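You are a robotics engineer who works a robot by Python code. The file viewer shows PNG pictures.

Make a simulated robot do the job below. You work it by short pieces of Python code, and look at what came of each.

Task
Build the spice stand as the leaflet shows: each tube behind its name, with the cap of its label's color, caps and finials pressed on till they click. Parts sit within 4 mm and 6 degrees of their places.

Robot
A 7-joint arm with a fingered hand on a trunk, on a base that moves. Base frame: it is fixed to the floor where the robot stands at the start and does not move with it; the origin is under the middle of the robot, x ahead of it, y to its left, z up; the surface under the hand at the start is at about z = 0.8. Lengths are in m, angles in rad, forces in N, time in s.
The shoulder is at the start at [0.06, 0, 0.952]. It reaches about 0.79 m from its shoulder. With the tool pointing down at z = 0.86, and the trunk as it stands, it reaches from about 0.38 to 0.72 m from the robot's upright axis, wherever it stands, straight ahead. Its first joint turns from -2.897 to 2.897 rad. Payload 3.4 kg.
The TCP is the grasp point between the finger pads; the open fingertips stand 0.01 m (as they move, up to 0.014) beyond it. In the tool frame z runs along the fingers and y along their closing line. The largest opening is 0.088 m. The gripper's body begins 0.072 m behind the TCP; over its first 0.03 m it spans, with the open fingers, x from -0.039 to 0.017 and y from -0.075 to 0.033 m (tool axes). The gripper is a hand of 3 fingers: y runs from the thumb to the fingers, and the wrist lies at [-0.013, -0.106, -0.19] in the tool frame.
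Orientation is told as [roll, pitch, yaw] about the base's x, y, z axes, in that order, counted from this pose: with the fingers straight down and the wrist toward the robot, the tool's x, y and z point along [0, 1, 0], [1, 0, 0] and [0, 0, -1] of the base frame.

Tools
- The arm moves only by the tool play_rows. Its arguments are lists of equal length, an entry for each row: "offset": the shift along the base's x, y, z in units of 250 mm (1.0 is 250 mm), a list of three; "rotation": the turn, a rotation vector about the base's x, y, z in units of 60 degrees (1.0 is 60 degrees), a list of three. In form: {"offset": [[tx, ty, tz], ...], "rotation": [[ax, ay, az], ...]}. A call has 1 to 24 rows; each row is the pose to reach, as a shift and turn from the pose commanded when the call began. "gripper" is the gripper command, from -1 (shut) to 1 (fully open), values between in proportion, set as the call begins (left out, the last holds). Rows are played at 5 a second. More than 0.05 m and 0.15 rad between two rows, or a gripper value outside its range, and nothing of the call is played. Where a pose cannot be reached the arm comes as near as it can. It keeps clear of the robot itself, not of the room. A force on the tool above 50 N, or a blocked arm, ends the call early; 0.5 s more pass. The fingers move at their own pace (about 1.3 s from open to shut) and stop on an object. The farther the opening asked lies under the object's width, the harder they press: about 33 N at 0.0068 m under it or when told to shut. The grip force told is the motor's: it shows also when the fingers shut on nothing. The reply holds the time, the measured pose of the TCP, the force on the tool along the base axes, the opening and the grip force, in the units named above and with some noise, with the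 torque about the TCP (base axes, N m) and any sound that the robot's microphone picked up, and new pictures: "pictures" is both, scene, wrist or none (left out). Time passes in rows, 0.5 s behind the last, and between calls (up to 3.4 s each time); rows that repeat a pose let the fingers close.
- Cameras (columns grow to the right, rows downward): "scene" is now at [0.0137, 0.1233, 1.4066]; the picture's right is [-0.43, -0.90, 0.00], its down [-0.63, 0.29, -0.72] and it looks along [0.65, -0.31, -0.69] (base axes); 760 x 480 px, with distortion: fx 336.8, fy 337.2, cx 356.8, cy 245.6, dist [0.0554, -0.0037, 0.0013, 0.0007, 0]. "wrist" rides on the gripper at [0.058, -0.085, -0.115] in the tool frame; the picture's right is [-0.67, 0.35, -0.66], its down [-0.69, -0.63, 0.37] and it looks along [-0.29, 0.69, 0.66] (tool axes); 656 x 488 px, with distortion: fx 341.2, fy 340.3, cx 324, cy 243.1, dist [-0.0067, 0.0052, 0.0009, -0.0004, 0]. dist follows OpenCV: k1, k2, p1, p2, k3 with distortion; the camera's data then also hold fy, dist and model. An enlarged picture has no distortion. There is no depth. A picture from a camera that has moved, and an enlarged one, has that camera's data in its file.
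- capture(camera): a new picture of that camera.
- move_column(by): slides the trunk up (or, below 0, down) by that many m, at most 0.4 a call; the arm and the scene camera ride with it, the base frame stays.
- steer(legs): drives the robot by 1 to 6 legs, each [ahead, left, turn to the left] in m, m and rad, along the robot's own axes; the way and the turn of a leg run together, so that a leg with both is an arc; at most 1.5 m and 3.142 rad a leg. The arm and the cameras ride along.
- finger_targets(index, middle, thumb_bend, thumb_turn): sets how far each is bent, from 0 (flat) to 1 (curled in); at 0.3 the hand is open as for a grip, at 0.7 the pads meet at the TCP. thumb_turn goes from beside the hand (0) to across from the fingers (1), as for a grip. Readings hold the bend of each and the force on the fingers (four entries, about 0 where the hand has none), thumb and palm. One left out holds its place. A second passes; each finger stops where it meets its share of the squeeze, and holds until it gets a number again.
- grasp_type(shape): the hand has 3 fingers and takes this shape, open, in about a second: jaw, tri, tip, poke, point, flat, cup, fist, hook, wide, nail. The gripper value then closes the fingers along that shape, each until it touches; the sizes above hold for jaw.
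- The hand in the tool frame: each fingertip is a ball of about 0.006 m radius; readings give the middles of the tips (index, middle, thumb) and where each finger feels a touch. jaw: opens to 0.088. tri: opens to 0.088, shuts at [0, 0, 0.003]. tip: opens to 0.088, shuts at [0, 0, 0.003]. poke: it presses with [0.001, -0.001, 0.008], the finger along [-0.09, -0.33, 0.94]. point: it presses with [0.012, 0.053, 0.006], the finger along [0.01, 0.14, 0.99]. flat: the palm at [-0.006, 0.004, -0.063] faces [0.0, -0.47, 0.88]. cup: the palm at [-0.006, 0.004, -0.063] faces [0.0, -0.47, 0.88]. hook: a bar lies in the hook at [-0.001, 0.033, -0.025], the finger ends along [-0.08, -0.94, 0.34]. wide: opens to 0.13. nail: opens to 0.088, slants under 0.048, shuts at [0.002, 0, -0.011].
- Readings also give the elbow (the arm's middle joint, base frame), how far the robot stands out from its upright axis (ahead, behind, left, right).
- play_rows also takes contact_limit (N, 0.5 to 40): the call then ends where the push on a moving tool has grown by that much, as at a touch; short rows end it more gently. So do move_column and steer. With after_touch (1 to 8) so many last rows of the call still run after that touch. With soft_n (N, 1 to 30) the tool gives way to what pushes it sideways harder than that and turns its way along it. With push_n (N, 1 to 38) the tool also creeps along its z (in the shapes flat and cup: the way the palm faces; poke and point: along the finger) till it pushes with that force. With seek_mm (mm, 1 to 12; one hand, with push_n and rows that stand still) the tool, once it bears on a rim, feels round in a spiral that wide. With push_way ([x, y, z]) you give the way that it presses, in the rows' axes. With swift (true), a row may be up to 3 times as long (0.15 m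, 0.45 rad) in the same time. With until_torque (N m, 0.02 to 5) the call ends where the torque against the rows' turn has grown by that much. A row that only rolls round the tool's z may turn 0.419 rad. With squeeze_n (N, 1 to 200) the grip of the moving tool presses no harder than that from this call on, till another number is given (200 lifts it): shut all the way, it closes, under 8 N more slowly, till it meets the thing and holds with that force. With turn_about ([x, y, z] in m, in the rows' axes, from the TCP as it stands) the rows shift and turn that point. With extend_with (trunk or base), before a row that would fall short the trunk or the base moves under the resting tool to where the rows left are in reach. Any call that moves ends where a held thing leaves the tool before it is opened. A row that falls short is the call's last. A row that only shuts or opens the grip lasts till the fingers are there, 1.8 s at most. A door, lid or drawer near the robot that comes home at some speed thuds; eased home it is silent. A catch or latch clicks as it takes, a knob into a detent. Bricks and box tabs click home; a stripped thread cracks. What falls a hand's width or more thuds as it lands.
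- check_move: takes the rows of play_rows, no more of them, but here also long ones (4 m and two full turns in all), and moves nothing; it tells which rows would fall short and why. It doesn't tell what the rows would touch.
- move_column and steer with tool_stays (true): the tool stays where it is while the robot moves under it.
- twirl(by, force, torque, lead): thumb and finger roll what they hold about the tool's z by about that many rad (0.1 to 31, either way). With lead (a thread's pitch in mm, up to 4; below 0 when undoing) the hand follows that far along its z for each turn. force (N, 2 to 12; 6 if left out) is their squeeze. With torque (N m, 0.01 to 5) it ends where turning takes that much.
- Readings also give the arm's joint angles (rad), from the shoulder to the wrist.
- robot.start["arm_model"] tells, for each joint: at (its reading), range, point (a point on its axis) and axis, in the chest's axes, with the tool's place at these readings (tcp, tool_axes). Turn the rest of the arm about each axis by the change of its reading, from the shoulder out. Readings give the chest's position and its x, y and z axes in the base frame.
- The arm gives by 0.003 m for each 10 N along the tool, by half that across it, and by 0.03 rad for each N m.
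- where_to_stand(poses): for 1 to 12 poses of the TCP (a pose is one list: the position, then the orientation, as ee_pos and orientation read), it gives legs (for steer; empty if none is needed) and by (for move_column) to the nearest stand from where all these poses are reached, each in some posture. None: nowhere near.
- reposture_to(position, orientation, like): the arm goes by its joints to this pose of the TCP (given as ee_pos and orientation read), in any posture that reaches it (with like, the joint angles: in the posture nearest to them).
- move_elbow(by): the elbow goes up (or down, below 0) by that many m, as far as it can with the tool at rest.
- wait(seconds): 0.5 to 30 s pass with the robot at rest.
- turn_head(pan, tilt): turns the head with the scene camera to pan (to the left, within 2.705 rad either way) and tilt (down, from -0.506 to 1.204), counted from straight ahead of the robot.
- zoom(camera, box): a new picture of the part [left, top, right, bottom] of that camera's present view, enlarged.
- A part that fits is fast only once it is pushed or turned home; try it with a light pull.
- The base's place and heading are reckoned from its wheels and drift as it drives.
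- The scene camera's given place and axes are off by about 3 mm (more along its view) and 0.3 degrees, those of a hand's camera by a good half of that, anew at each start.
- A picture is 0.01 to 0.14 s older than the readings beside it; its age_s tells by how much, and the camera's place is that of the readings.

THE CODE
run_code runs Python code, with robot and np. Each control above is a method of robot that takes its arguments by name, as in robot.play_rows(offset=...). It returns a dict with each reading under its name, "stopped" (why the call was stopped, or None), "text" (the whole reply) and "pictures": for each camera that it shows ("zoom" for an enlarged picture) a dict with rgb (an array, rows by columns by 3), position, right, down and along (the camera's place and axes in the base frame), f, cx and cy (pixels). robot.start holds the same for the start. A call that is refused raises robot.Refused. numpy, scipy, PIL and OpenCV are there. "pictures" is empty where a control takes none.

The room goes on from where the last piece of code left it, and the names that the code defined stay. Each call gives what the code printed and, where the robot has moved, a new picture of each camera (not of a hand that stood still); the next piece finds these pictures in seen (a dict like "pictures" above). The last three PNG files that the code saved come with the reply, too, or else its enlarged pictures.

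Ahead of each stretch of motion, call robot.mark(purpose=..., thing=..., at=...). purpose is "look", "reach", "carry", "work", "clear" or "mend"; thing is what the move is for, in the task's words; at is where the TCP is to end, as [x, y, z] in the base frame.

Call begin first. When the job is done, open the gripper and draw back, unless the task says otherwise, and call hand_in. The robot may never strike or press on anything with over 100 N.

Request:
begin()

```text
The code runs in /workdir/runs/start0.
t: 0.0
ee_pos: [0.4239, -0.1607, 1.0713]
orientation: [0.0, 0.001, 0.0]
force: [0.6, 0.2, -0.5]
moment: [-0.01, -0.03, -0.02]
finger_gap: 0.0876
finger_force: 0.1
shape: jaw
bend: [0.3, 0.3, 0.3, 0.97]
finger forces: [0.1, 0.0, 0.0, 0.0, 0.1, 0.0]
fingertips: [[0.0047, 0.0492, 0.0015], [-0.0085, 0.0501, 0.0034], [0.0001, -0.0497, 0.0011]]
joint angles: [0.459, -0.12, -0.119, 1.649, 0.367, 1.08, -0.665]
elbow: [0.0613, -0.0045, 1.2156]
trunk travel left (down, up): [-0.425, 0.165]
robot x, y, heading: [0.0003, -0.0006, -0.005]
stands out: [0.488, 0.245, 0.24, 0.237]
chest position: [-0.0012, 0.0005, 0.9513]
chest axes: [[1.0, 0.0, 0.0006], [0.0, 1.0, -0.0003], [-0.0006, 0.0003, 1.0]]
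head pan, tilt: [-0.44, 0.764]
at 0 s; pictures: scene, wrist
```

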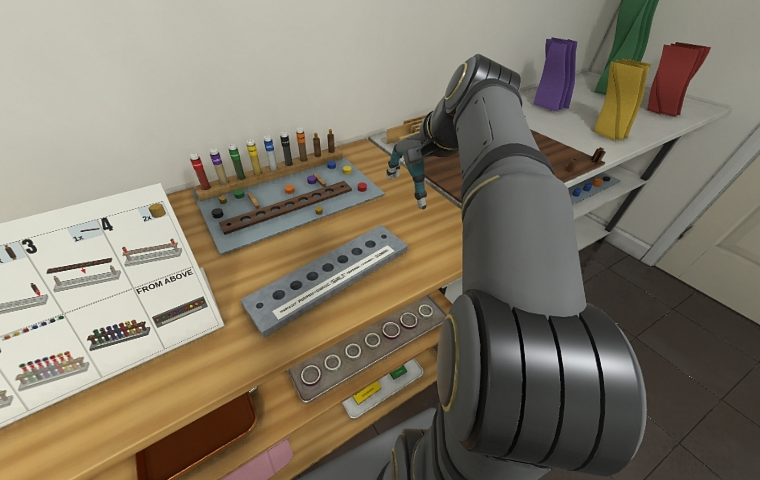

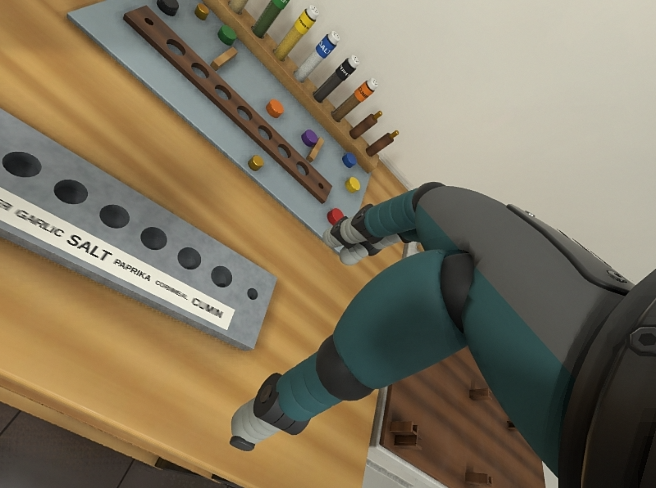

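```python
from PIL import Image
import json
print({k:v for k,v in robot.start.items() if k not in('pictures','text')})
def save(p,name):
    Image.fromarray(p['rgb']).save(name)
z=robot.zoom(camera='scene',box=[0,180,230,430]); print(z.keys()); 
p=z['pictures']['zoom']; print({k:(v if k!='rgb' else v.shape) for k,v in p.items()})
save(p,'a.png')
z=robot.zoom(camera='scene',box=[180,110,400,260]); save(z['pictures']['zoom'],'b.png')
z=robot.zoom(camera='scene',box=[230,210,420,345]); save(z['pictures']['zoom'],'c.png')
```

```text
{'stopped': None, 't': 0.0, 'ee_pos': [0.4239, -0.1607, 1.0713], 'orientation': [0.0, 0.001, 0.0], 'force': [0.6, 0.2, -0.5], 'moment': [-0.01, -0.03, -0.02], 'finger_gap': 0.0876, 'finger_force': 0.1, 'shape': 'jaw', 'bend': [0.3, 0.3, 0.3, 0.97], 'finger forces': [0.1, 0.0, 0.0, 0.0, 0.1, 0.0], 'fingertips': [[0.0047, 0.0492, 0.0015], [-0.0085, 0.0501, 0.0034], [0.0001, -0.0497, 0.0011]], 'joint angles': [0.459, -0.12, -0.119, 1.649, 0.367, 1.08, -0.665], 'elbow': [0.0613, -0.0045, 1.2156], 'trunk travel left (down, up)': [-0.425, 0.165], 'robot x, y, heading': [0.0003, -0.0006, -0.005], 'stands out': [0.488, 0.245, 0.24, 0.237], 'chest position': [-0.0012, 0.0005, 0.9513], 'chest axes': [[1.0, 0.0, 0.0006], [0.0, 1.0, -0.0003], [-0.0006, 0.0003, 1.0]], 'head pan, tilt': [-0.44, 0.764], 'arm_model': {'at': [0.45902, -0.12095, -0.11798, 1.64969, 0.36687, 1.08036, -0.66567], 'range': [[-2.86234, 2.86234], [-1.46608, 2.05949], [-2.56563, 2.56563], [0.03491, 2.56563], [-2.86234, 2.86234], [-2.00713, 2.00713], [-3.00197, 3.00197]], 'point': [[0.0604, -0.0003, -0.1532], [0.0605, -0.0003, 0.0003], [0.0521, 0.0038, 0.0779], [0.061, -0.005, 0.2629], [0.1428, -0.0589, 0.3011], [0.3197, -0.1739, 0.3097], [0.3618, -0.1739, 0.2538]], 'axis': [[-0.0006, 0.0003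, -1.0], [0.443, 0.8965, 0.0], [-0.1076, 0.0531, 0.9928], [0.5447, 0.8385, 0.0142], [0.8376, -0.5448, 0.0406], [0.4935, 0.7864, 0.3716], [0.6013, 0.0002, -0.799]], 'slides': [False, False, False, False, False, False, False], 'tcp': [0.4255, -0.1612, 0.1198], 'tool_axes': [[0.0, 1.0, 0.0003], [1.0, 0.0, -0.0007], [-0.0007, 0.0003, -1.0]]}}
dict_keys(['stopped', 'text', '1.96 times; it has an f, cx and cy of its own', 'pictures'])
{'position': array([0.0137, 0.1233, 1.4066]), 'right': array([-4.259e-01, -9.048e-01,  1.000e-04]), 'down': array([-0.6254,  0.2944, -0.7227]), 'along': array([ 0.6538, -0.3078, -0.6912]), 'f': 659.1, 'cx': 744.7, 'cy': 127.2, 'age_s': 0.023, 'rgb': (479, 760, 3)}
at 0 s; pictures: a.png, b.png, c.png
```

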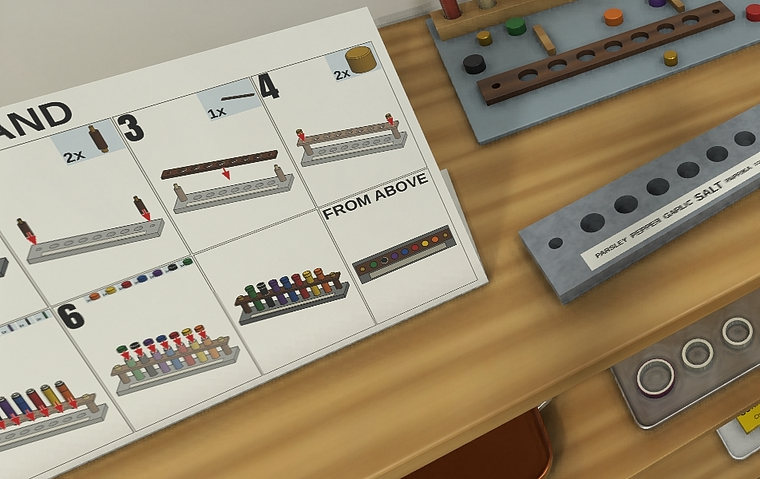

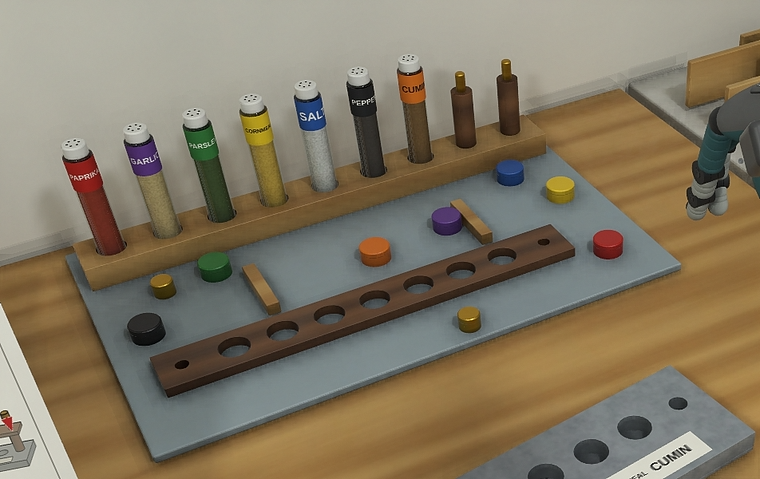

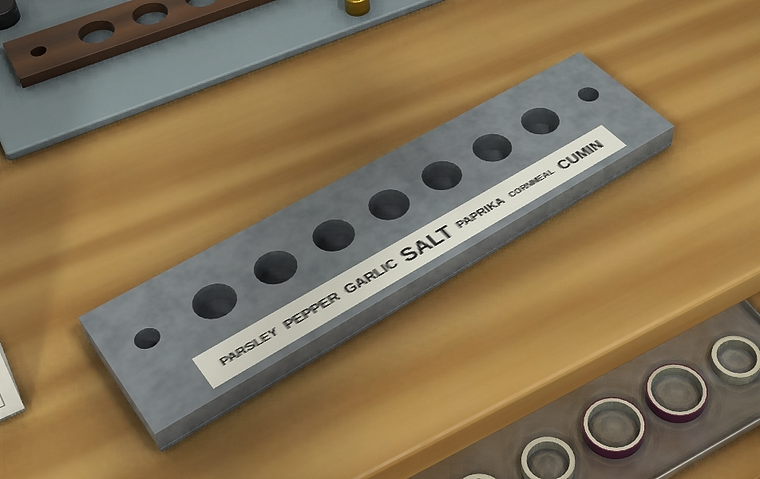

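```python
S0=robot.start['pictures']['scene']; W0=robot.start['pictures']['wrist']
print({k:v for k,v in S0.items() if k!='rgb'}); print({k:v for k,v in W0.items() if k!='rgb'})
Z0={}
def zoom(cam,box,name=None):
    p=robot.zoom(camera=cam,box=box)['pictures']['zoom']
    if name: save(p,name)
    return p
# keep enlarged pictures from this head pose
for i,b in enumerate([[180,125,300,200],[270,115,390,190],[190,180,310,255],[290,150,410,225],[235,265,355,340],[305,215,425,290]]):
    Z0[i]=zoom('scene',b); save(Z0[i],f'z0_{i}.png')
robot.mark(purpose='look',thing='leaflet',at=[0.4239,-0.1607,1.0713])
r=robot.turn_head(pan=0.35,tilt=0.764)
print(r['text'])
S1=r['pictures']['scene']
save(S1,'s1.png')
```

```text
{'position': array([0.0137, 0.1233, 1.4066]), 'right': array([-4.259e-01, -9.048e-01,  1.000e-04]), 'down': array([-0.6254,  0.2944, -0.7227]), 'along': array([ 0.6538, -0.3078, -0.6912]), 'f': 336.8, 'cx': 356.8, 'cy': 245.6, 'fy': 337.2, 'dist': array([ 0.0554, -0.0037,  0.0013,  0.0007,  0.    ]), 'model': 'radial', 'age_s': 0.023}
{'position': array([ 0.3385, -0.1043,  1.1876]), 'right': array([ 0.3467, -0.671 ,  0.6554]), 'down': array([-0.6306, -0.684 , -0.3666]), 'along': array([ 0.6943, -0.2863, -0.6603]), 'f': 341.2, 'cx': 324.0, 'cy': 243.1, 'fy': 340.3, 'dist': array([-0.0067,  0.0052,  0.0009, -0.0004,  0.    ]), 'model': 'radial', 'age_s': 0.038}
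t: 1.5
ee_pos: [0.4242, -0.1608, 1.0712]
orientation: [0.0, 0.0, 0.0]
force: [-0.4, 0.2, 0.0]
moment: [0.03, -0.01, 0.01]
finger_gap: 0.0876
finger_force: 0.1
shape: jaw
bend: [0.3, 0.3, 0.3, 0.97]
finger forces: [0.0, 0.1, 0.1, 0.1, 0.0, 0.0]
fingertips: [[0.0047, 0.0492, 0.0015], [-0.0085, 0.0501, 0.0034], [0.0001, -0.0497, 0.0011]]
joint angles: [0.459, -0.12, -0.119, 1.649, 0.367, 1.079, -0.667]
elbow: [0.0613, -0.0045, 1.2156]
trunk travel left (down, up): [-0.425, 0.165]
robot x, y, heading: [0.0003, -0.0006, -0.005]
stands out: [0.488, 0.245, 0.261, 0.237]
chest position: [-0.0012, 0.0005, 0.9513]
chest axes: [[1.0, 0.0, 0.0006], [0.0, 1.0, -0.0003], [-0.0006, 0.0003, 1.0]]
head pan, tilt: [0.351, 0.764]
at 2 s; pictures: scene, wrist, z0_4.png, z0_5.png, s1.png
```

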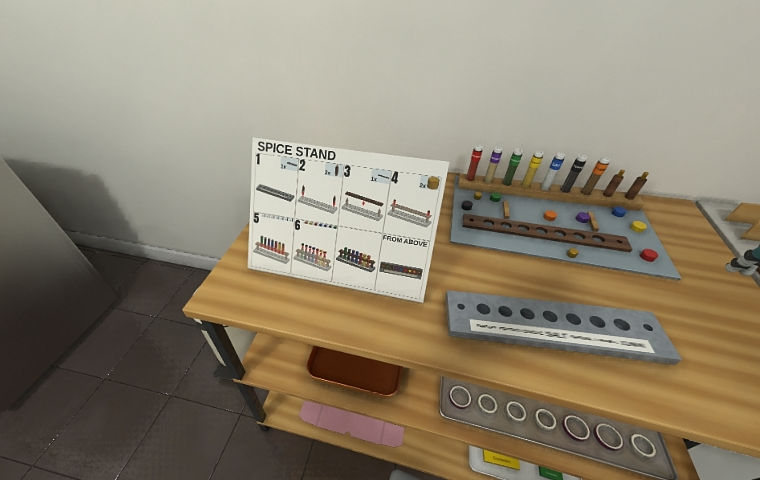

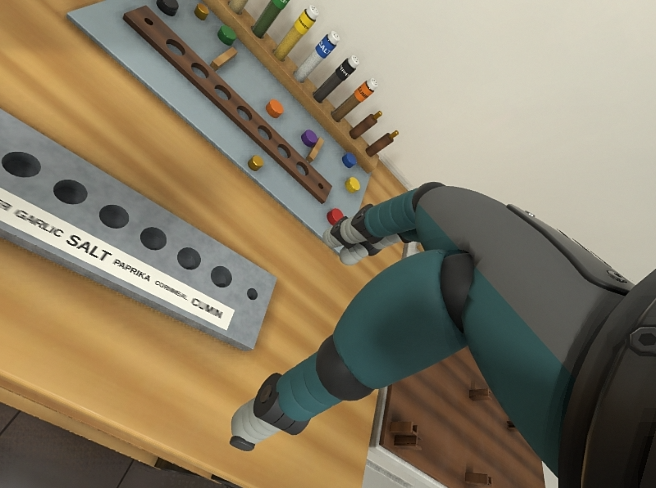

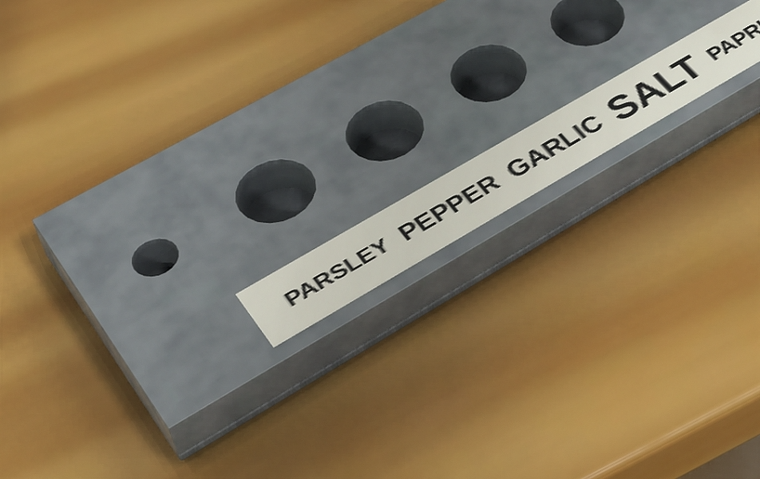

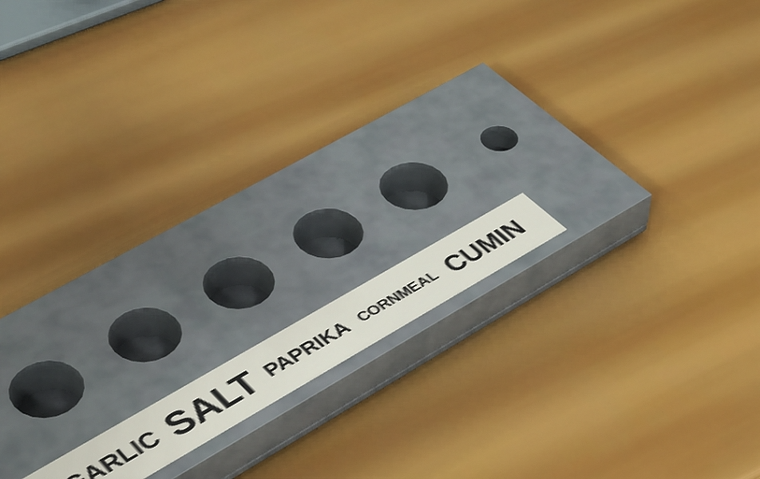

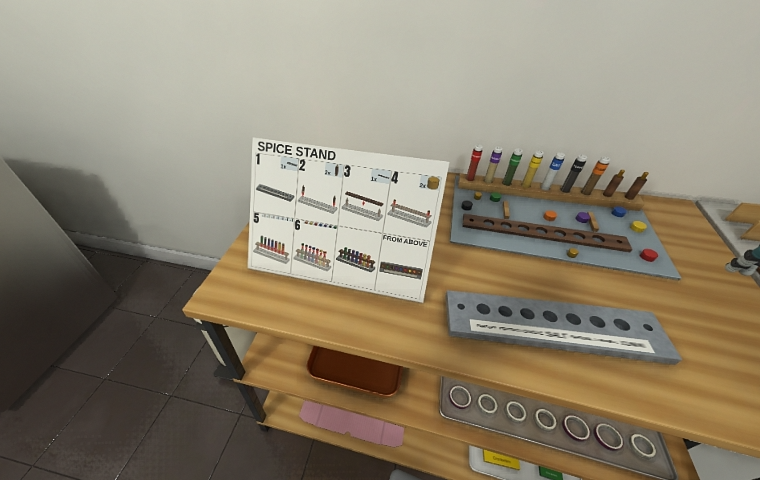

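```python
zoom('scene',[245,135,355,215],'a.png');zoom('scene',[335,155,450,235],'b.png');zoom('scene',[245,205,355,285],'c.png')
```

```text
at 2 s; pictures: a.png, b.png, c.png
```

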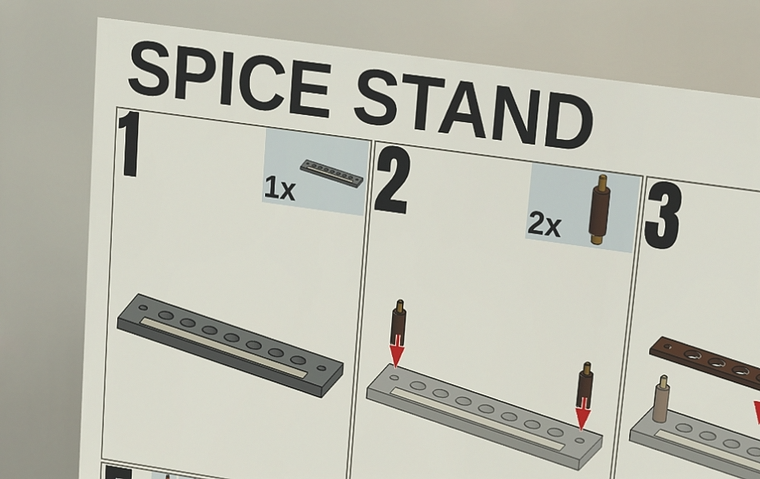

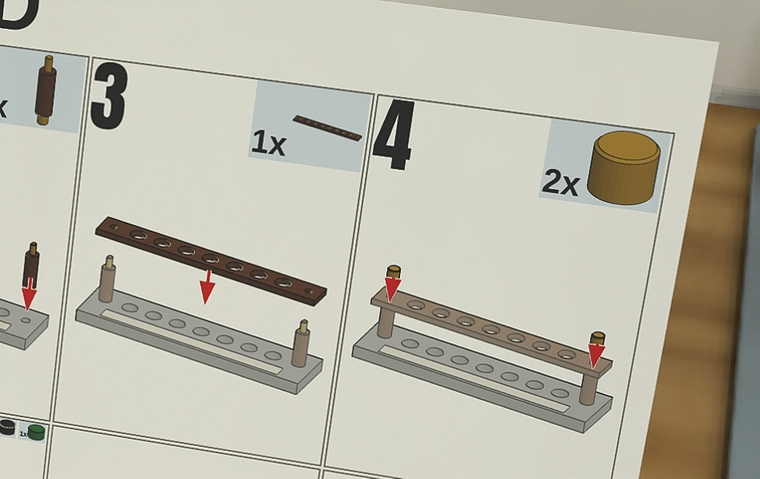

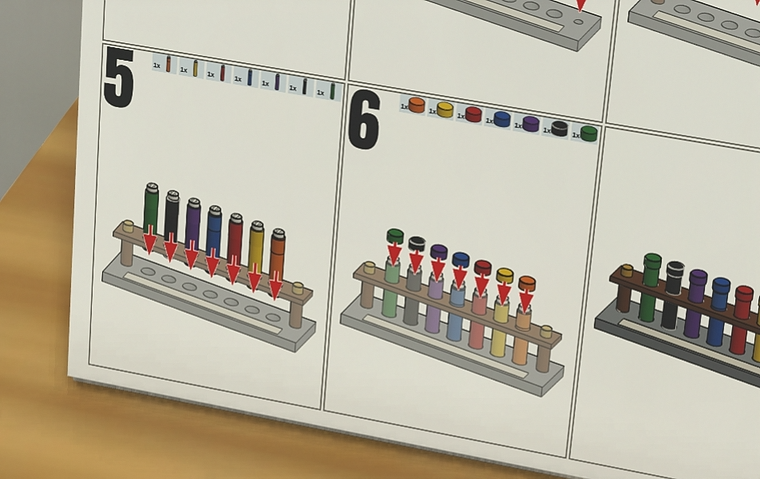

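```python
zoom('scene',[330,225,435,300],'a.png');zoom('scene',[450,135,570,215],'b.png');zoom('scene',[550,145,670,225],'c.png')
```

```text
at 2 s; pictures: a.png, b.png, c.png
```

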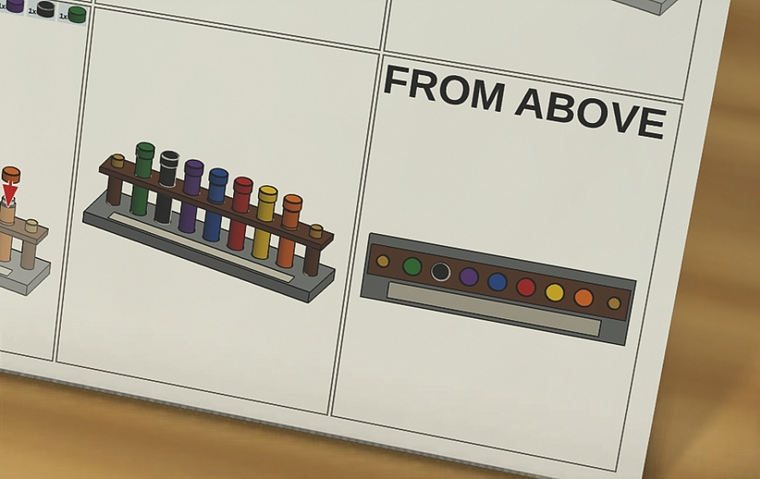

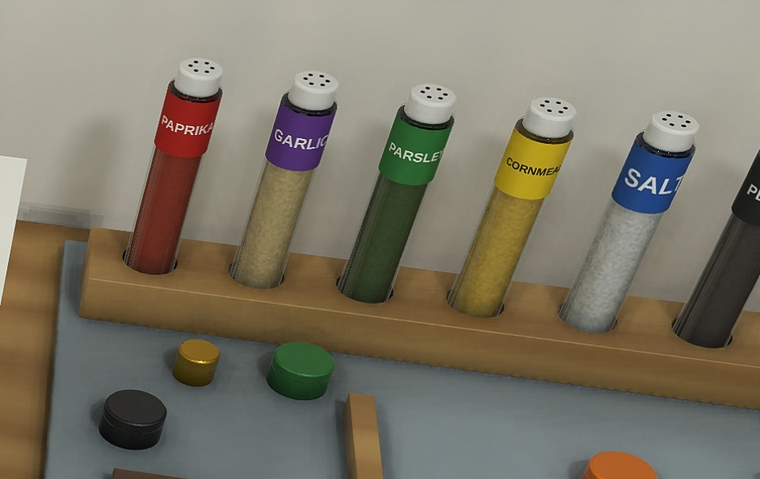

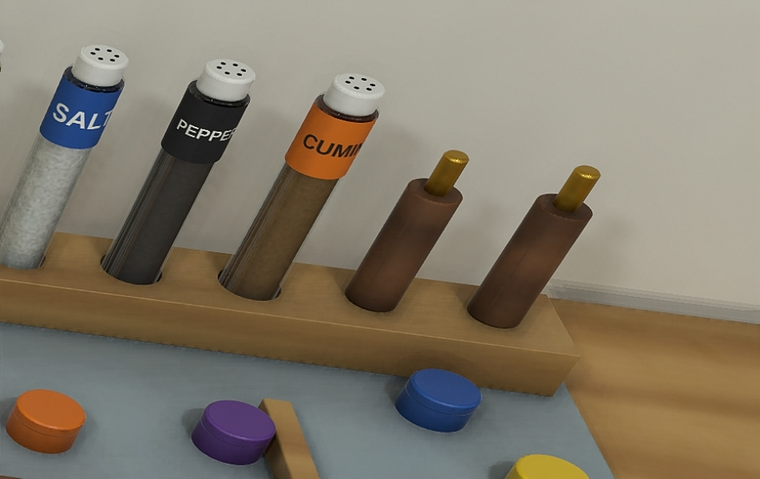

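```python
import cv2, pickle
Z1={}
boxes=[[450,135,570,215],[550,145,670,225],[445,180,565,256],[560,195,686,280],[438,280,565,360],[560,290,687,370]]
for i,b in enumerate(boxes):
    Z1[i]=zoom('scene',b); save(Z1[i],f'z1_{i}.png')
    print(i,{k:v for k,v in Z1[i].items() if k!='rgb'})
save(Z1[2],'a.png');save(Z1[3],'b.png');save(Z1[4],'c.png')
```

```text
0 {'position': array([0.0165, 0.1867, 1.4066]), 'right': array([ 3.435e-01, -9.391e-01,  5.000e-04]), 'down': array([-0.6491, -0.2378, -0.7225]), 'along': array([ 0.6787,  0.2479, -0.6913]), 'f': 2029.6, 'cx': -526.5, 'cy': 660.1, 'age_s': 0.025}
1 {'position': array([0.0165, 0.1867, 1.4066]), 'right': array([ 3.435e-01, -9.391e-01,  5.000e-04]), 'down': array([-0.6491, -0.2378, -0.7225]), 'along': array([ 0.6787,  0.2479, -0.6913]), 'f': 2056.5, 'cx': -1113.4, 'cy': 601.4, 'age_s': 0.025}
2 {'position': array([0.0165, 0.1867, 1.4066]), 'right': array([ 3.435e-01, -9.391e-01,  5.000e-04]), 'down': array([-0.6491, -0.2378, -0.7225]), 'along': array([ 0.6787,  0.2479, -0.6913]), 'f': 2137.1, 'cx': -545.4, 'cy': 413.4, 'age_s': 0.025}
3 {'position': array([0.0165, 0.1867, 1.4066]), 'right': array([ 3.435e-01, -9.391e-01,  5.000e-04]), 'down': array([-0.6491, -0.2378, -0.7225]), 'along': array([ 0.6787,  0.2479, -0.6913]), 'f': 1939.8, 'cx': -1098.5, 'cy': 285.9, 'age_s': 0.025}
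4 {'position': array([0.0165, 0.1867, 1.4066]), 'right': array([ 3.435e-01, -9.391e-01,  5.000e-04]), 'down': array([-0.6491, -0.2378, -0.7225]), 'along': array([ 0.6787,  0.2479, -0.6913]), 'f': 2029.6, 'cx': -475.9, 'cy': -202.0, 'age_s': 0.025}
5 {'position': array([0.0165, 0.1867, 1.4066]), 'right': array([ 3.435e-01, -9.391e-01,  5.000e-04]), 'down': array([-0.6491, -0.2378, -0.7225]), 'along': array([ 0.6787,  0.2479, -0.6913]), 'f': 2048.1, 'cx': -1178.9, 'cy': -255.4, 'age_s': 0.025}
at 2 s; pictures: a.png, b.png, c.png
```

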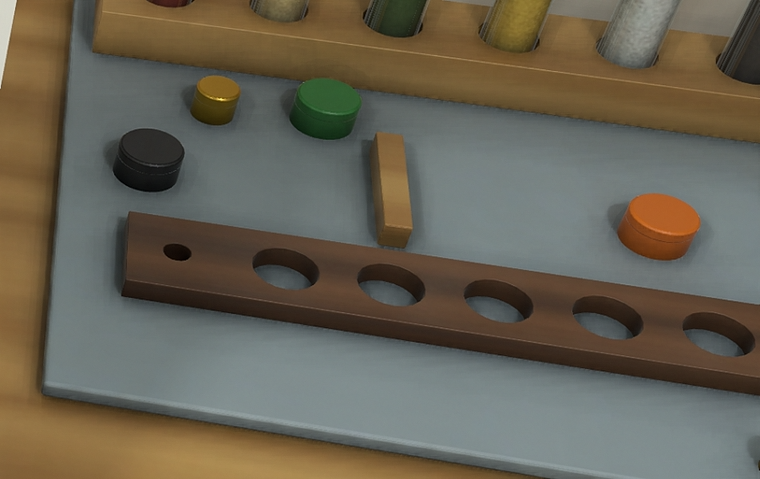

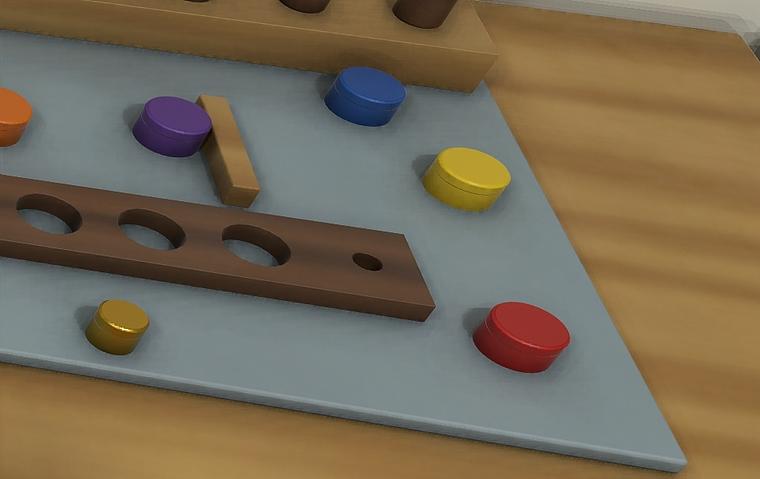

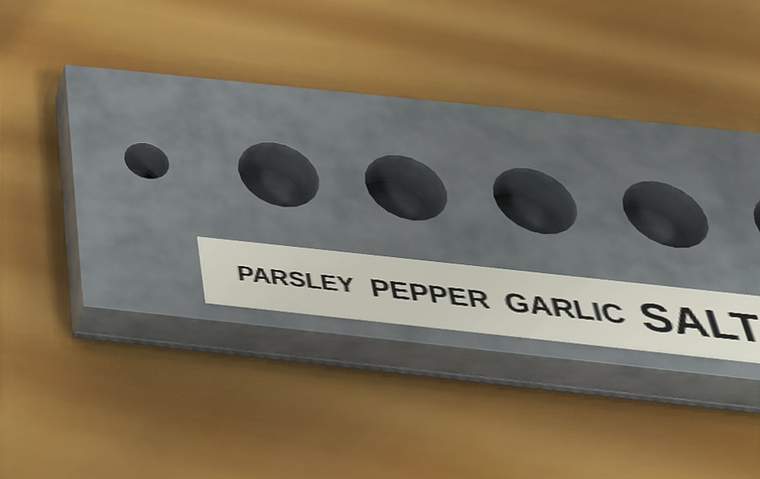

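```python
ZW={}
boxes=[[250,0,420,126],[290,90,420,187],[100,0,260,120],[220,120,380,240],[130,200,300,360],[0,120,160,250]]
for i,b in enumerate(boxes):
    ZW[i]=zoom('wrist',b); save(ZW[i],f'zw_{i}.png')
    print(i,{k:(v if k!='rgb' else v.shape) for k,v in ZW[i].items()})
save(ZW[0],'a.png');save(ZW[1],'b.png');save(ZW[2],'c.png')
```

```text
0 {'position': array([ 0.3387, -0.1043,  1.1875]), 'right': array([ 0.3463, -0.6707,  0.6559]), 'down': array([-0.6304, -0.6842, -0.3667]), 'along': array([ 0.6947, -0.2865, -0.6599]), 'f': 1310.8, 'cx': 285.1, 'cy': 940.6, 'age_s': 0.04, 'rgb': (489, 656, 3)}
1 {'position': array([ 0.3387, -0.1043,  1.1875]), 'right': array([ 0.3463, -0.6707,  0.6559]), 'down': array([-0.6304, -0.6842, -0.3667]), 'along': array([ 0.6947, -0.2865, -0.6599]), 'f': 1706.2, 'cx': 172.3, 'cy': 770.1, 'age_s': 0.04, 'rgb': (489, 656, 3)}
2 {'position': array([ 0.3387, -0.1043,  1.1875]), 'right': array([ 0.3463, -0.6707,  0.6559]), 'down': array([-0.6304, -0.6842, -0.3667]), 'along': array([ 0.6947, -0.2865, -0.6599]), 'f': 1378.4, 'cx': 910.7, 'cy': 988.4, 'age_s': 0.04, 'rgb': (489, 656, 3)}
3 {'position': array([ 0.3387, -0.1043,  1.1875]), 'right': array([ 0.3463, -0.6707,  0.6559]), 'down': array([-0.6304, -0.6842, -0.3667]), 'along': array([ 0.6947, -0.2865, -0.6599]), 'f': 1383.1, 'cx': 425.3, 'cy': 501.3, 'age_s': 0.04, 'rgb': (489, 656, 3)}
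4 {'position': array([ 0.3387, -0.1043,  1.1875]), 'right': array([ 0.3463, -0.6707,  0.6559]), 'down': array([-0.6304, -0.6842, -0.3667]), 'along': array([ 0.6947, -0.2865, -0.6599]), 'f': 1038.6, 'cx': 660.1, 'cy': 131.9, 'age_s': 0.04, 'rgb': (489, 656, 3)}
5 {'position': array([ 0.3387, -0.1043,  1.1875]), 'right': array([ 0.3463, -0.6707,  0.6559]), 'down': array([-0.6304, -0.6842, -0.3667]), 'along': array([ 0.6947, -0.2865, -0.6599]), 'f': 1276.1, 'cx': 1241.2, 'cy': 463.2, 'age_s': 0.04, 'rgb': (489, 656, 3)}
at 2 s; pictures: a.png, b.png, c.png
```

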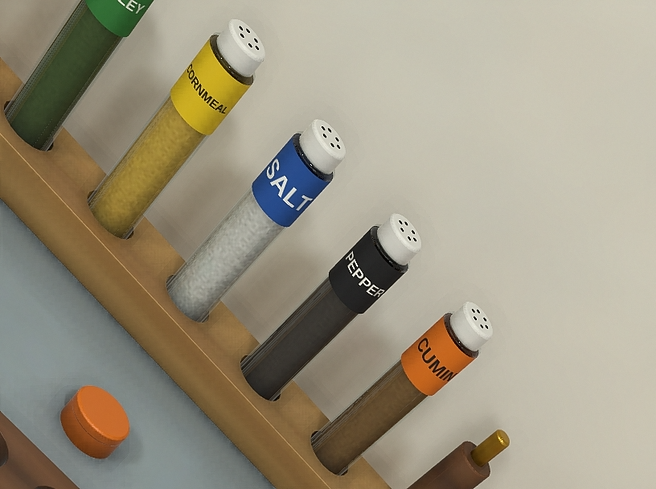

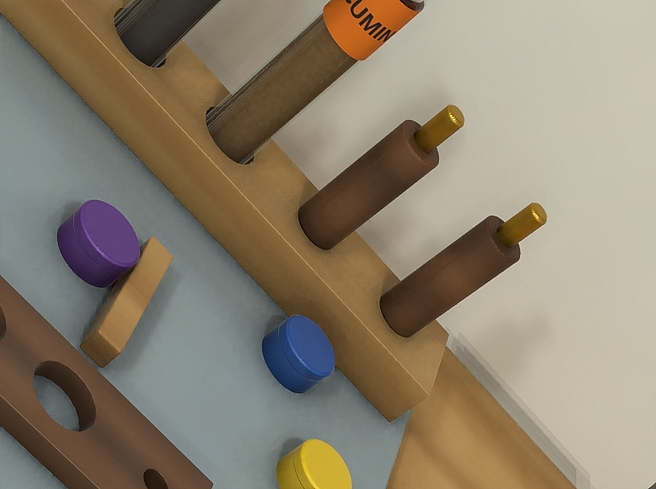

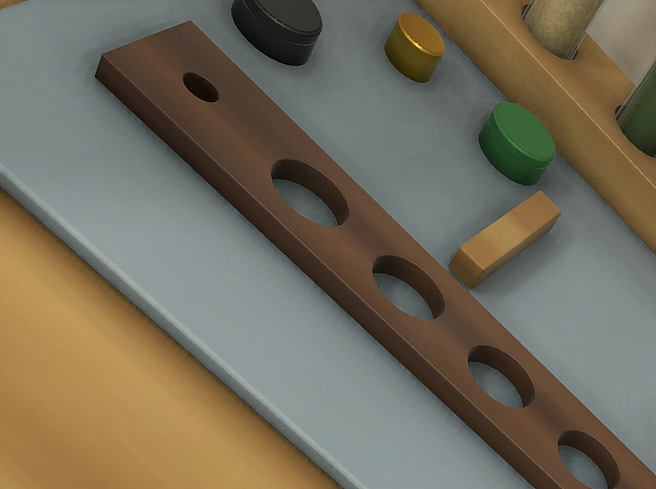

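```python
save(ZW[3],'a.png');save(ZW[4],'b.png');save(ZW[5],'c.png')
```

```text
at 2 s; pictures: a.png, b.png, c.png
```

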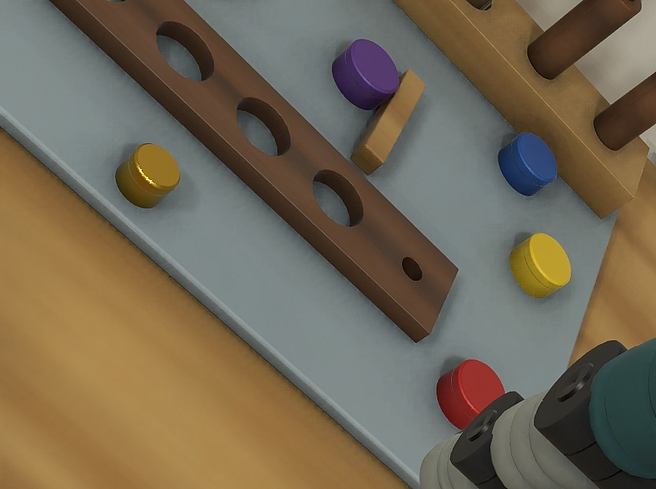

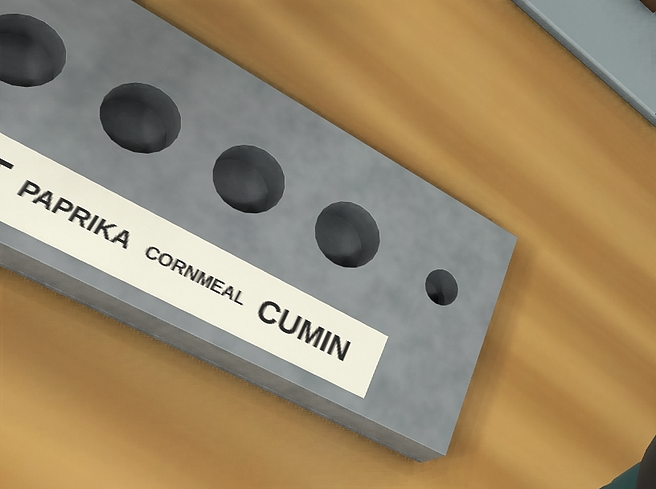

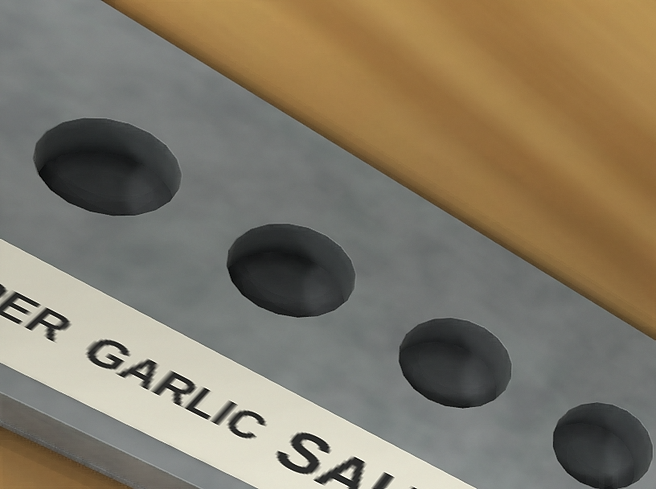

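View /workdir/runs/start0/z1_5.png

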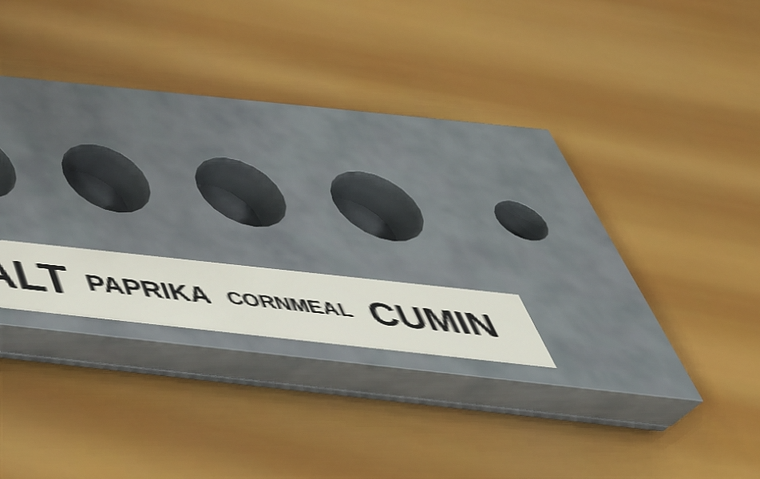

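View /workdir/runs/start0/z0_1.png

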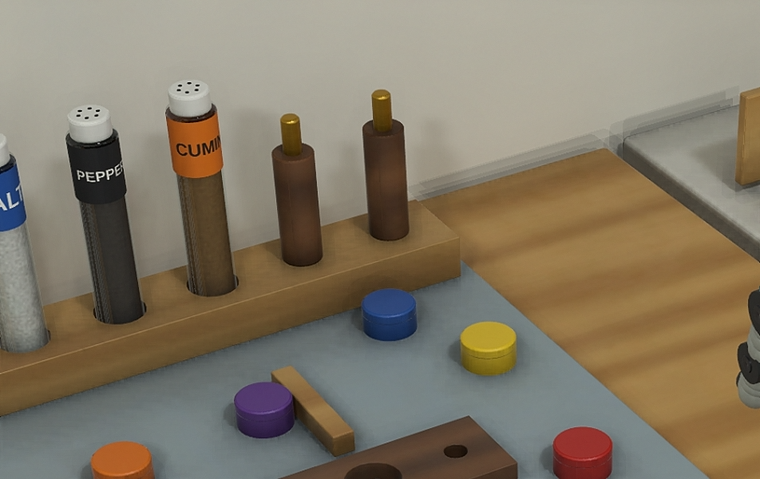

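View /workdir/runs/start0/z0_3.png

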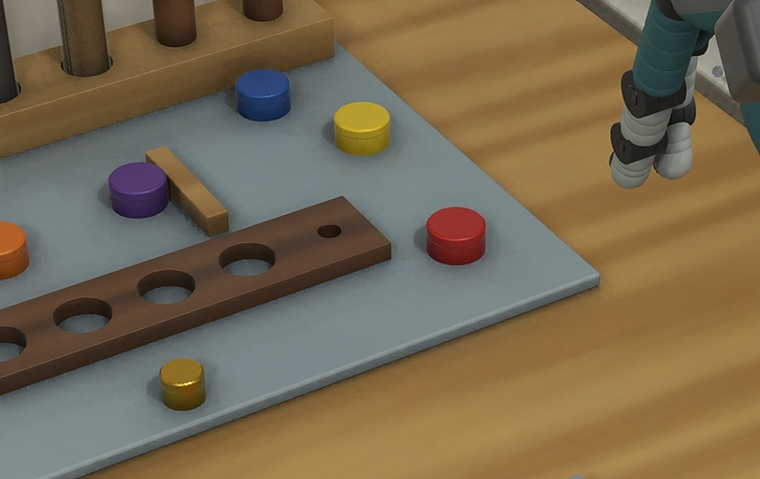

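```python
np.set_printoptions(precision=4,suppress=True,linewidth=160)
def ray(p,u,v):
    if 'dist' in p and p.get('dist') is not None:
        K=np.array([[p['f'],0,p['cx']],[0,p.get('fy',p['f']),p['cy']],[0,0,1]])
        x,y=cv2.undistortPoints(np.array([[[u,v]]],float),K,np.array(p['dist'],float))[0,0]
    else:
        x=(u-p['cx'])/p['f'];y=(v-p['cy'])/p['f']
    d=np.array(p['along'])+x*np.array(p['right'])+y*np.array(p['down'])
    return np.array(p['position'],float),d/np.linalg.norm(d)
def proj(p,P):
    P=np.atleast_2d(P)-np.array(p['position'])
    z=P@np.array(p['along']);x=P@np.array(p['right'])/z;y=P@np.array(p['down'])/z
    if 'dist' in p and p.get('dist') is not None:
        k1,k2,p1,p2,k3=p['dist'];r2=x*x+y*y;s=1+k1*r2+k2*r2**2+k3*r2**3
        x,y=x*s+2*p1*x*y+p2*(r2+2*x*x),y*s+p1*(r2+2*y*y)+2*p2*x*y
    return np.stack([p['cx']+p['f']*x,p['cy']+p.get('fy',p['f'])*y],1)
def onz(p,u,v,z):
    o,d=ray(p,u,v);return o+d*(z-o[2])/d[2]
def tri(obs):
    A=np.zeros((3,3));b=np.zeros(3);R=[]
    for p,u,v in obs:
        o,d=ray(p,u,v);M=np.eye(3)-np.outer(d,d);A+=M;b+=M@o;R.append((o,M))
    X=np.linalg.solve(A,b)
    return X,np.array([np.linalg.norm(M@(X-o))*1000 for o,M in R])
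pts={
'base small R':[(Z0[5],499,138.5),(Z1[5],521.5,220.5),(ZW[4],441.5,287.5)],
'base cumin':[(Z0[5],413.5,186),(Z1[5],377.5,206),(ZW[4],347.5,234.5)],
'base corn':[(Z0[5],328,233),(Z1[5],240.5,192),(ZW[4],248.5,179)],
'base papr':[(Z0[5],238.5,282.5),(Z1[5],106,178),(ZW[4],140.5,118)],
'base salt':[(Z0[5],145,334.5),(Z1[4],665.5,214),(ZW[5],455,363)],
'base garl':[(Z0[5],46.5,389),(Z1[4],535,201),(ZW[5],291,270.5)],
'base pepp':[(Z0[4],384.5,130.5),(Z1[4],406,187.5),(ZW[5],107.5,166.5)],
'base corner farR':[(Z0[5],483,63.5),(Z1[5],547,129),(ZW[4],517,237.5)],
'base corner nearR':[(Z0[5],651,195),(Z1[5],703,402),(ZW[4],445.5,455)],
'post2 tip':[(Z0[1],381,94),(Z1[1],587,172),(ZW[1],538.5,212.5)],
'post1 tip':[(Z0[1],290,118),(Z1[1],456.5,157),(ZW[1],456,115)],
'cumin top':[(Z0[1],188.5,88.5),(Z1[1],360,84),(ZW[0],479,319)],
'pepper top':[(Z0[1],88,113),(Z1[1],231,70),(ZW[0],406,232)],
'salt top':[(Z1[1],105,55),(ZW[0],329.5,139)],
'corn top':[(Z1[0],552,108),(ZW[0],247,38)],
'rail small R':[(Z0[3],329,231),(Z1[3],367.5,262),(ZW[3],412,268.5)],
'rail small L':[(Z1[2],177.5,252.5),(ZW[2],200.5,87)],
'rail c farR':[(Z0[3],343,196.5),(Z1[3],403.5,235),(ZW[3],458.5,269.5)],
'rail c nearR':[(Z0[3],391,243),(Z1[3],435,307),(ZW[3],430,334)],
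'rail c nearR bot':[(Z0[3],390,259),(Z1[3],425,321),(ZW[3],416.5,342)],
'rail c farL':[(Z1[2],129,212),(ZW[2],190.5,21)],
'rail c nearL':[(Z1[2],124,281),(ZW[2],103,54)],
'fin R top':[(Z0[3],181.5,372),(Z1[3],123.5,315),(ZW[3],157,165)],
'fin L top':[(Z1[2],217.5,87),(ZW[2],421.5,34.5)],
'yellow':[(Z0[3],362,116),(Z1[3],473,167),(ZW[3],548,258)],
'blue':[(Z0[3],263,82),(Z1[3],372,85),(ZW[3],535,157)],
'purple':[(Z0[3],138,177),(Z1[3],178,115),(ZW[3],374.5,66.5)],
'green':[(Z1[2],328,96),(ZW[2],524,133)],
'orange':[(Z1[2],663,213),(ZW[0],104,415)],
}
T={}
for k,o in pts.items():
    T[k],e=tri(o);print(k,T[k],e.round(1))
```

```text
base small R [ 0.5598 -0.2079  0.831 ] [1.5 1.9 0.6]
base cumin [ 0.5508 -0.1651  0.8299] [1.3 1.9 0.7]
base corn [ 0.542  -0.1239  0.8291] [1.3 2.  0.8]
base papr [ 0.5333 -0.0827  0.8282] [1.2 2.  0.9]
base salt [ 0.5241 -0.0413  0.8278] [1.3 2.1 0.9]
base garl [0.5149 0.0003 0.8273] [1.3 2.  0.8]
base pepp [0.5057 0.0419 0.8272] [1.3 2.  0.8]
base corner farR [ 0.6029 -0.2234  0.8319] [1.7 2.3 0.8]
base corner nearR [ 0.507  -0.2466  0.8296] [1.6 1.4 0.3]
post2 tip [ 1.0125 -0.2485  0.9144] [2.  2.2 3. ]
post1 tip [ 1.005  -0.196   0.9153] [1.8 2.2 2.7]
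cumin top [ 1.     -0.1441  0.9437] [1.6 2.5 2.5]
pepper top [ 0.9944 -0.0921  0.9436] [1.4 2.3 2.6]
salt top [ 0.9916 -0.0397  0.9427] [2.3 2.3]
corn top [0.9849 0.013  0.9431] [1.9 1.9]
rail small R [ 0.8159 -0.2029  0.8281] [1.5 2.3 1.9]
rail small L [0.7858 0.1393 0.8243] [1.4 1.4]
rail c farR [ 0.8417 -0.2213  0.8275] [1.7 2.5 2. ]
rail c nearR [ 0.7952 -0.226   0.8273] [1.7 2.5 1.9]
rail c nearR bot [ 0.7935 -0.225   0.8201] [1.3 2.4 1.7]
rail c farL [0.8079 0.1623 0.8236] [1.4 1.4]
rail c nearL [0.7621 0.1581 0.8223] [1. 1.]
fin R top [ 0.7402 -0.0992  0.8304] [1.7 2.5 1.4]
fin L top [0.91   0.1361 0.8279] [2.1 2.1]
yellow [ 0.8941 -0.2545  0.8344] [2.5 2.9 3.2]
blue [ 0.9488 -0.2224  0.8329] [2.5 2.8 3.5]
purple [ 0.8952 -0.1343  0.8309] [2.  2.7 2.5]
green [0.9207 0.0873 0.8273] [2.2 2.2]
orange [ 0.883  -0.0557  0.8253] [2.4 2.4]
at 2 s; pictures: none, as the robot has not moved
```

```python
a=zoom('scene',[170,280,420,440],'a.png');b=zoom('scene',[480,330,760,480],'b.png')
for (u,v) in [(185,311),(300,340),(440,372),(600,410),(755,448)]:
    print(u,v,onz(S1,u,v,0.805))
print('leaflet',onz(S1,248,269,0.805),onz(S1,424,301,0.805))
print('wall',onz(Z0[1],610,150,0.805),onz(Z0[1],430,195,0.805),onz(Z1[0],60,225,0.805))
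print('mat',onz(Z1[2],42,388,0.81),onz(Z1[3],686,462,0.81),onz(Z1[0],66,240,0.81))
for P in ([1.0125,-0.2485,0.88],[0.97,0.17,0.92],[0.56,-0.208,0.88],[0.49,0.12,0.88]):
    print(P,robot.where_to_stand(poses=[P+[0,0,0]])['text'])
r=robot.where_to_stand(poses=[[1.0125,-0.2485,0.88,0,0,0],[0.97,0.17,0.92,0,0,0],[0.56,-0.208,0.88,0,0,0],[0.49,0.12,0.88,0,0,0]]);print(r)
```

```text
185 311 [0.2939 0.676  0.805 ]
300 340 [0.3136 0.4154 0.805 ]
440 372 [0.3442 0.1433 0.805 ]
600 410 [ 0.3749 -0.1146  0.805 ]
755 448 [ 0.3994 -0.3164  0.805 ]
leaflet [0.4415 0.6195 0.805 ] [0.4928 0.2034 0.805 ]
wall [ 1.1053 -0.4312  0.805 ] [ 1.0991 -0.31    0.805 ] [1.0453 0.2176 0.805 ]
mat [0.699  0.1802 0.81  ] [ 0.7545 -0.3162  0.81  ] [1.0226 0.212  0.81  ]
[1.0125, -0.2485, 0.88] legs: None
by: None
[0.97, 0.17, 0.92] legs: None
by: None
[0.56, -0.208, 0.88] legs: []
by: 0.1
[0.49, 0.12, 0.88] legs: []
by: 0.0
{'stopped': None, 'text': 'legs: None\nby: None', 'legs': None, 'by': None, 'pictures': {}}
at 2 s; pictures: scene, wrist, a.png, b.png
```

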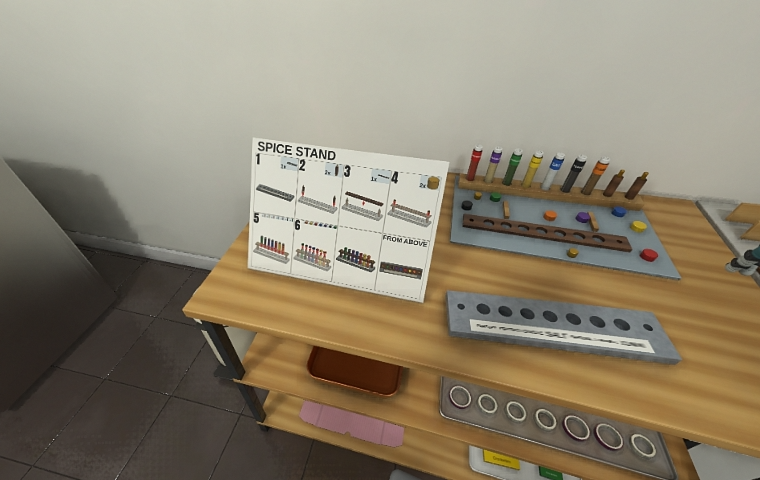

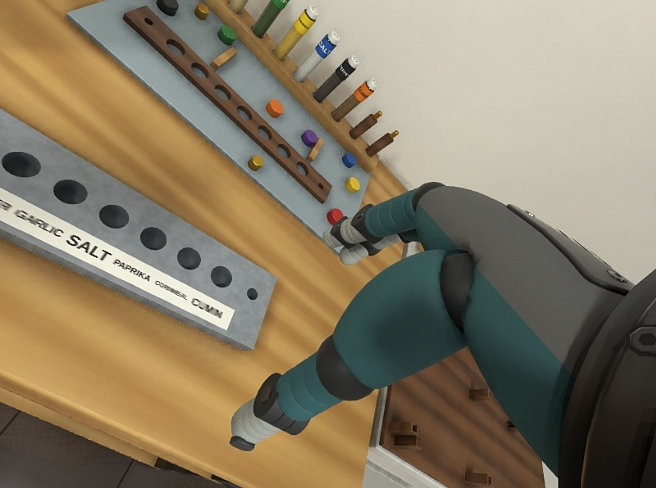

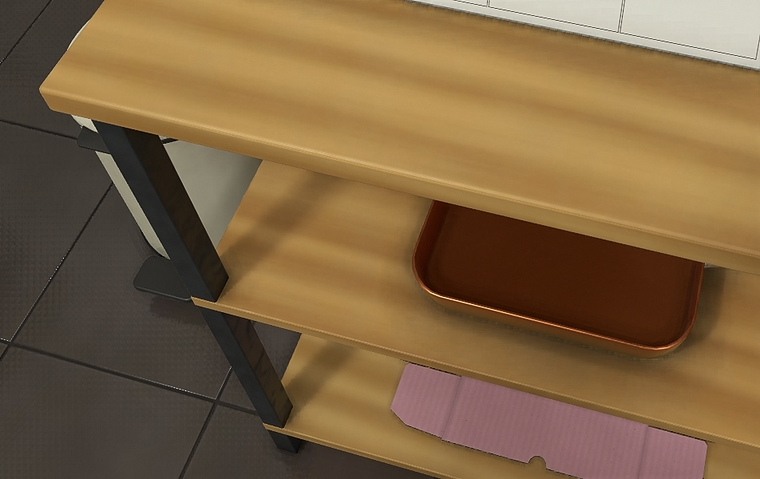

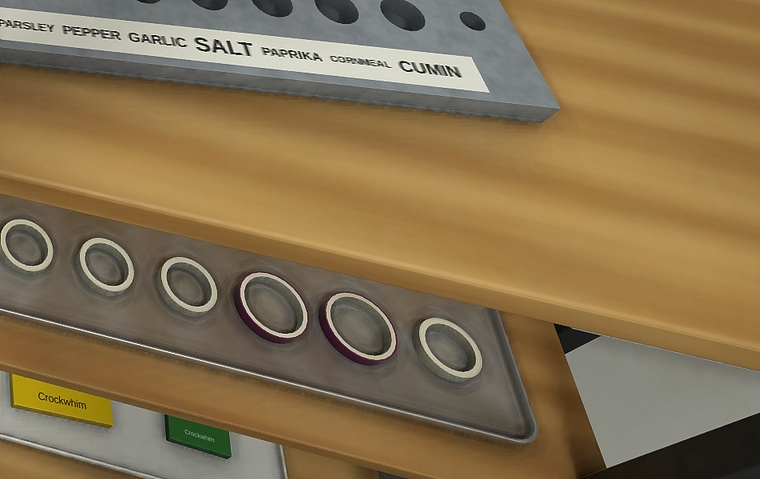

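```python
for P in ([0.75,0,0.85,0,0,0],[0.8,0,0.85,0,0,0],[0.85,0,0.85,0,0,0],[0.9,0,0.85,0,0,0],[0.95,0,0.85,0,0,0],[0,1.0,0.88,0,0,1.57],[-1.0,0,0.88,0,0,3.14],
  [0.99,0,0.92,0,-0.5,0],[0.99,0,0.92,0,-0.8,0],[0.99,0,0.92,0,-1.1,0],[1.0125,-0.2485,0.88,0,-0.8,0],[0.97,0.17,0.92,0,-0.8,0]):
    r=robot.where_to_stand(poses=[P]);print(P,r['legs'],r['by'])
```

```text
[0.75, 0, 0.85, 0, 0, 0] [[0.075, 0.0, 0.0]] 0.1
[0.8, 0, 0.85, 0, 0, 0] None None
[0.85, 0, 0.85, 0, 0, 0] None None
[0.9, 0, 0.85, 0, 0, 0] None None
[0.95, 0, 0.85, 0, 0, 0] None None
[0, 1.0, 0.88, 0, 0, 1.57] [[-0.075, 0.45, 0.0]] 0.0
[-1.0, 0, 0.88, 0, 0, 3.14] [[-0.525, 0.075, 0.0]] 0.0
[0.99, 0, 0.92, 0, -0.5, 0] None None
[0.99, 0, 0.92, 0, -0.8, 0] None None
[0.99, 0, 0.92, 0, -1.1, 0] None None
[1.0125, -0.2485, 0.88, 0, -0.8, 0] None None
[0.97, 0.17, 0.92, 0, -0.8, 0] None None
at 2 s; pictures: scene, wrist
```

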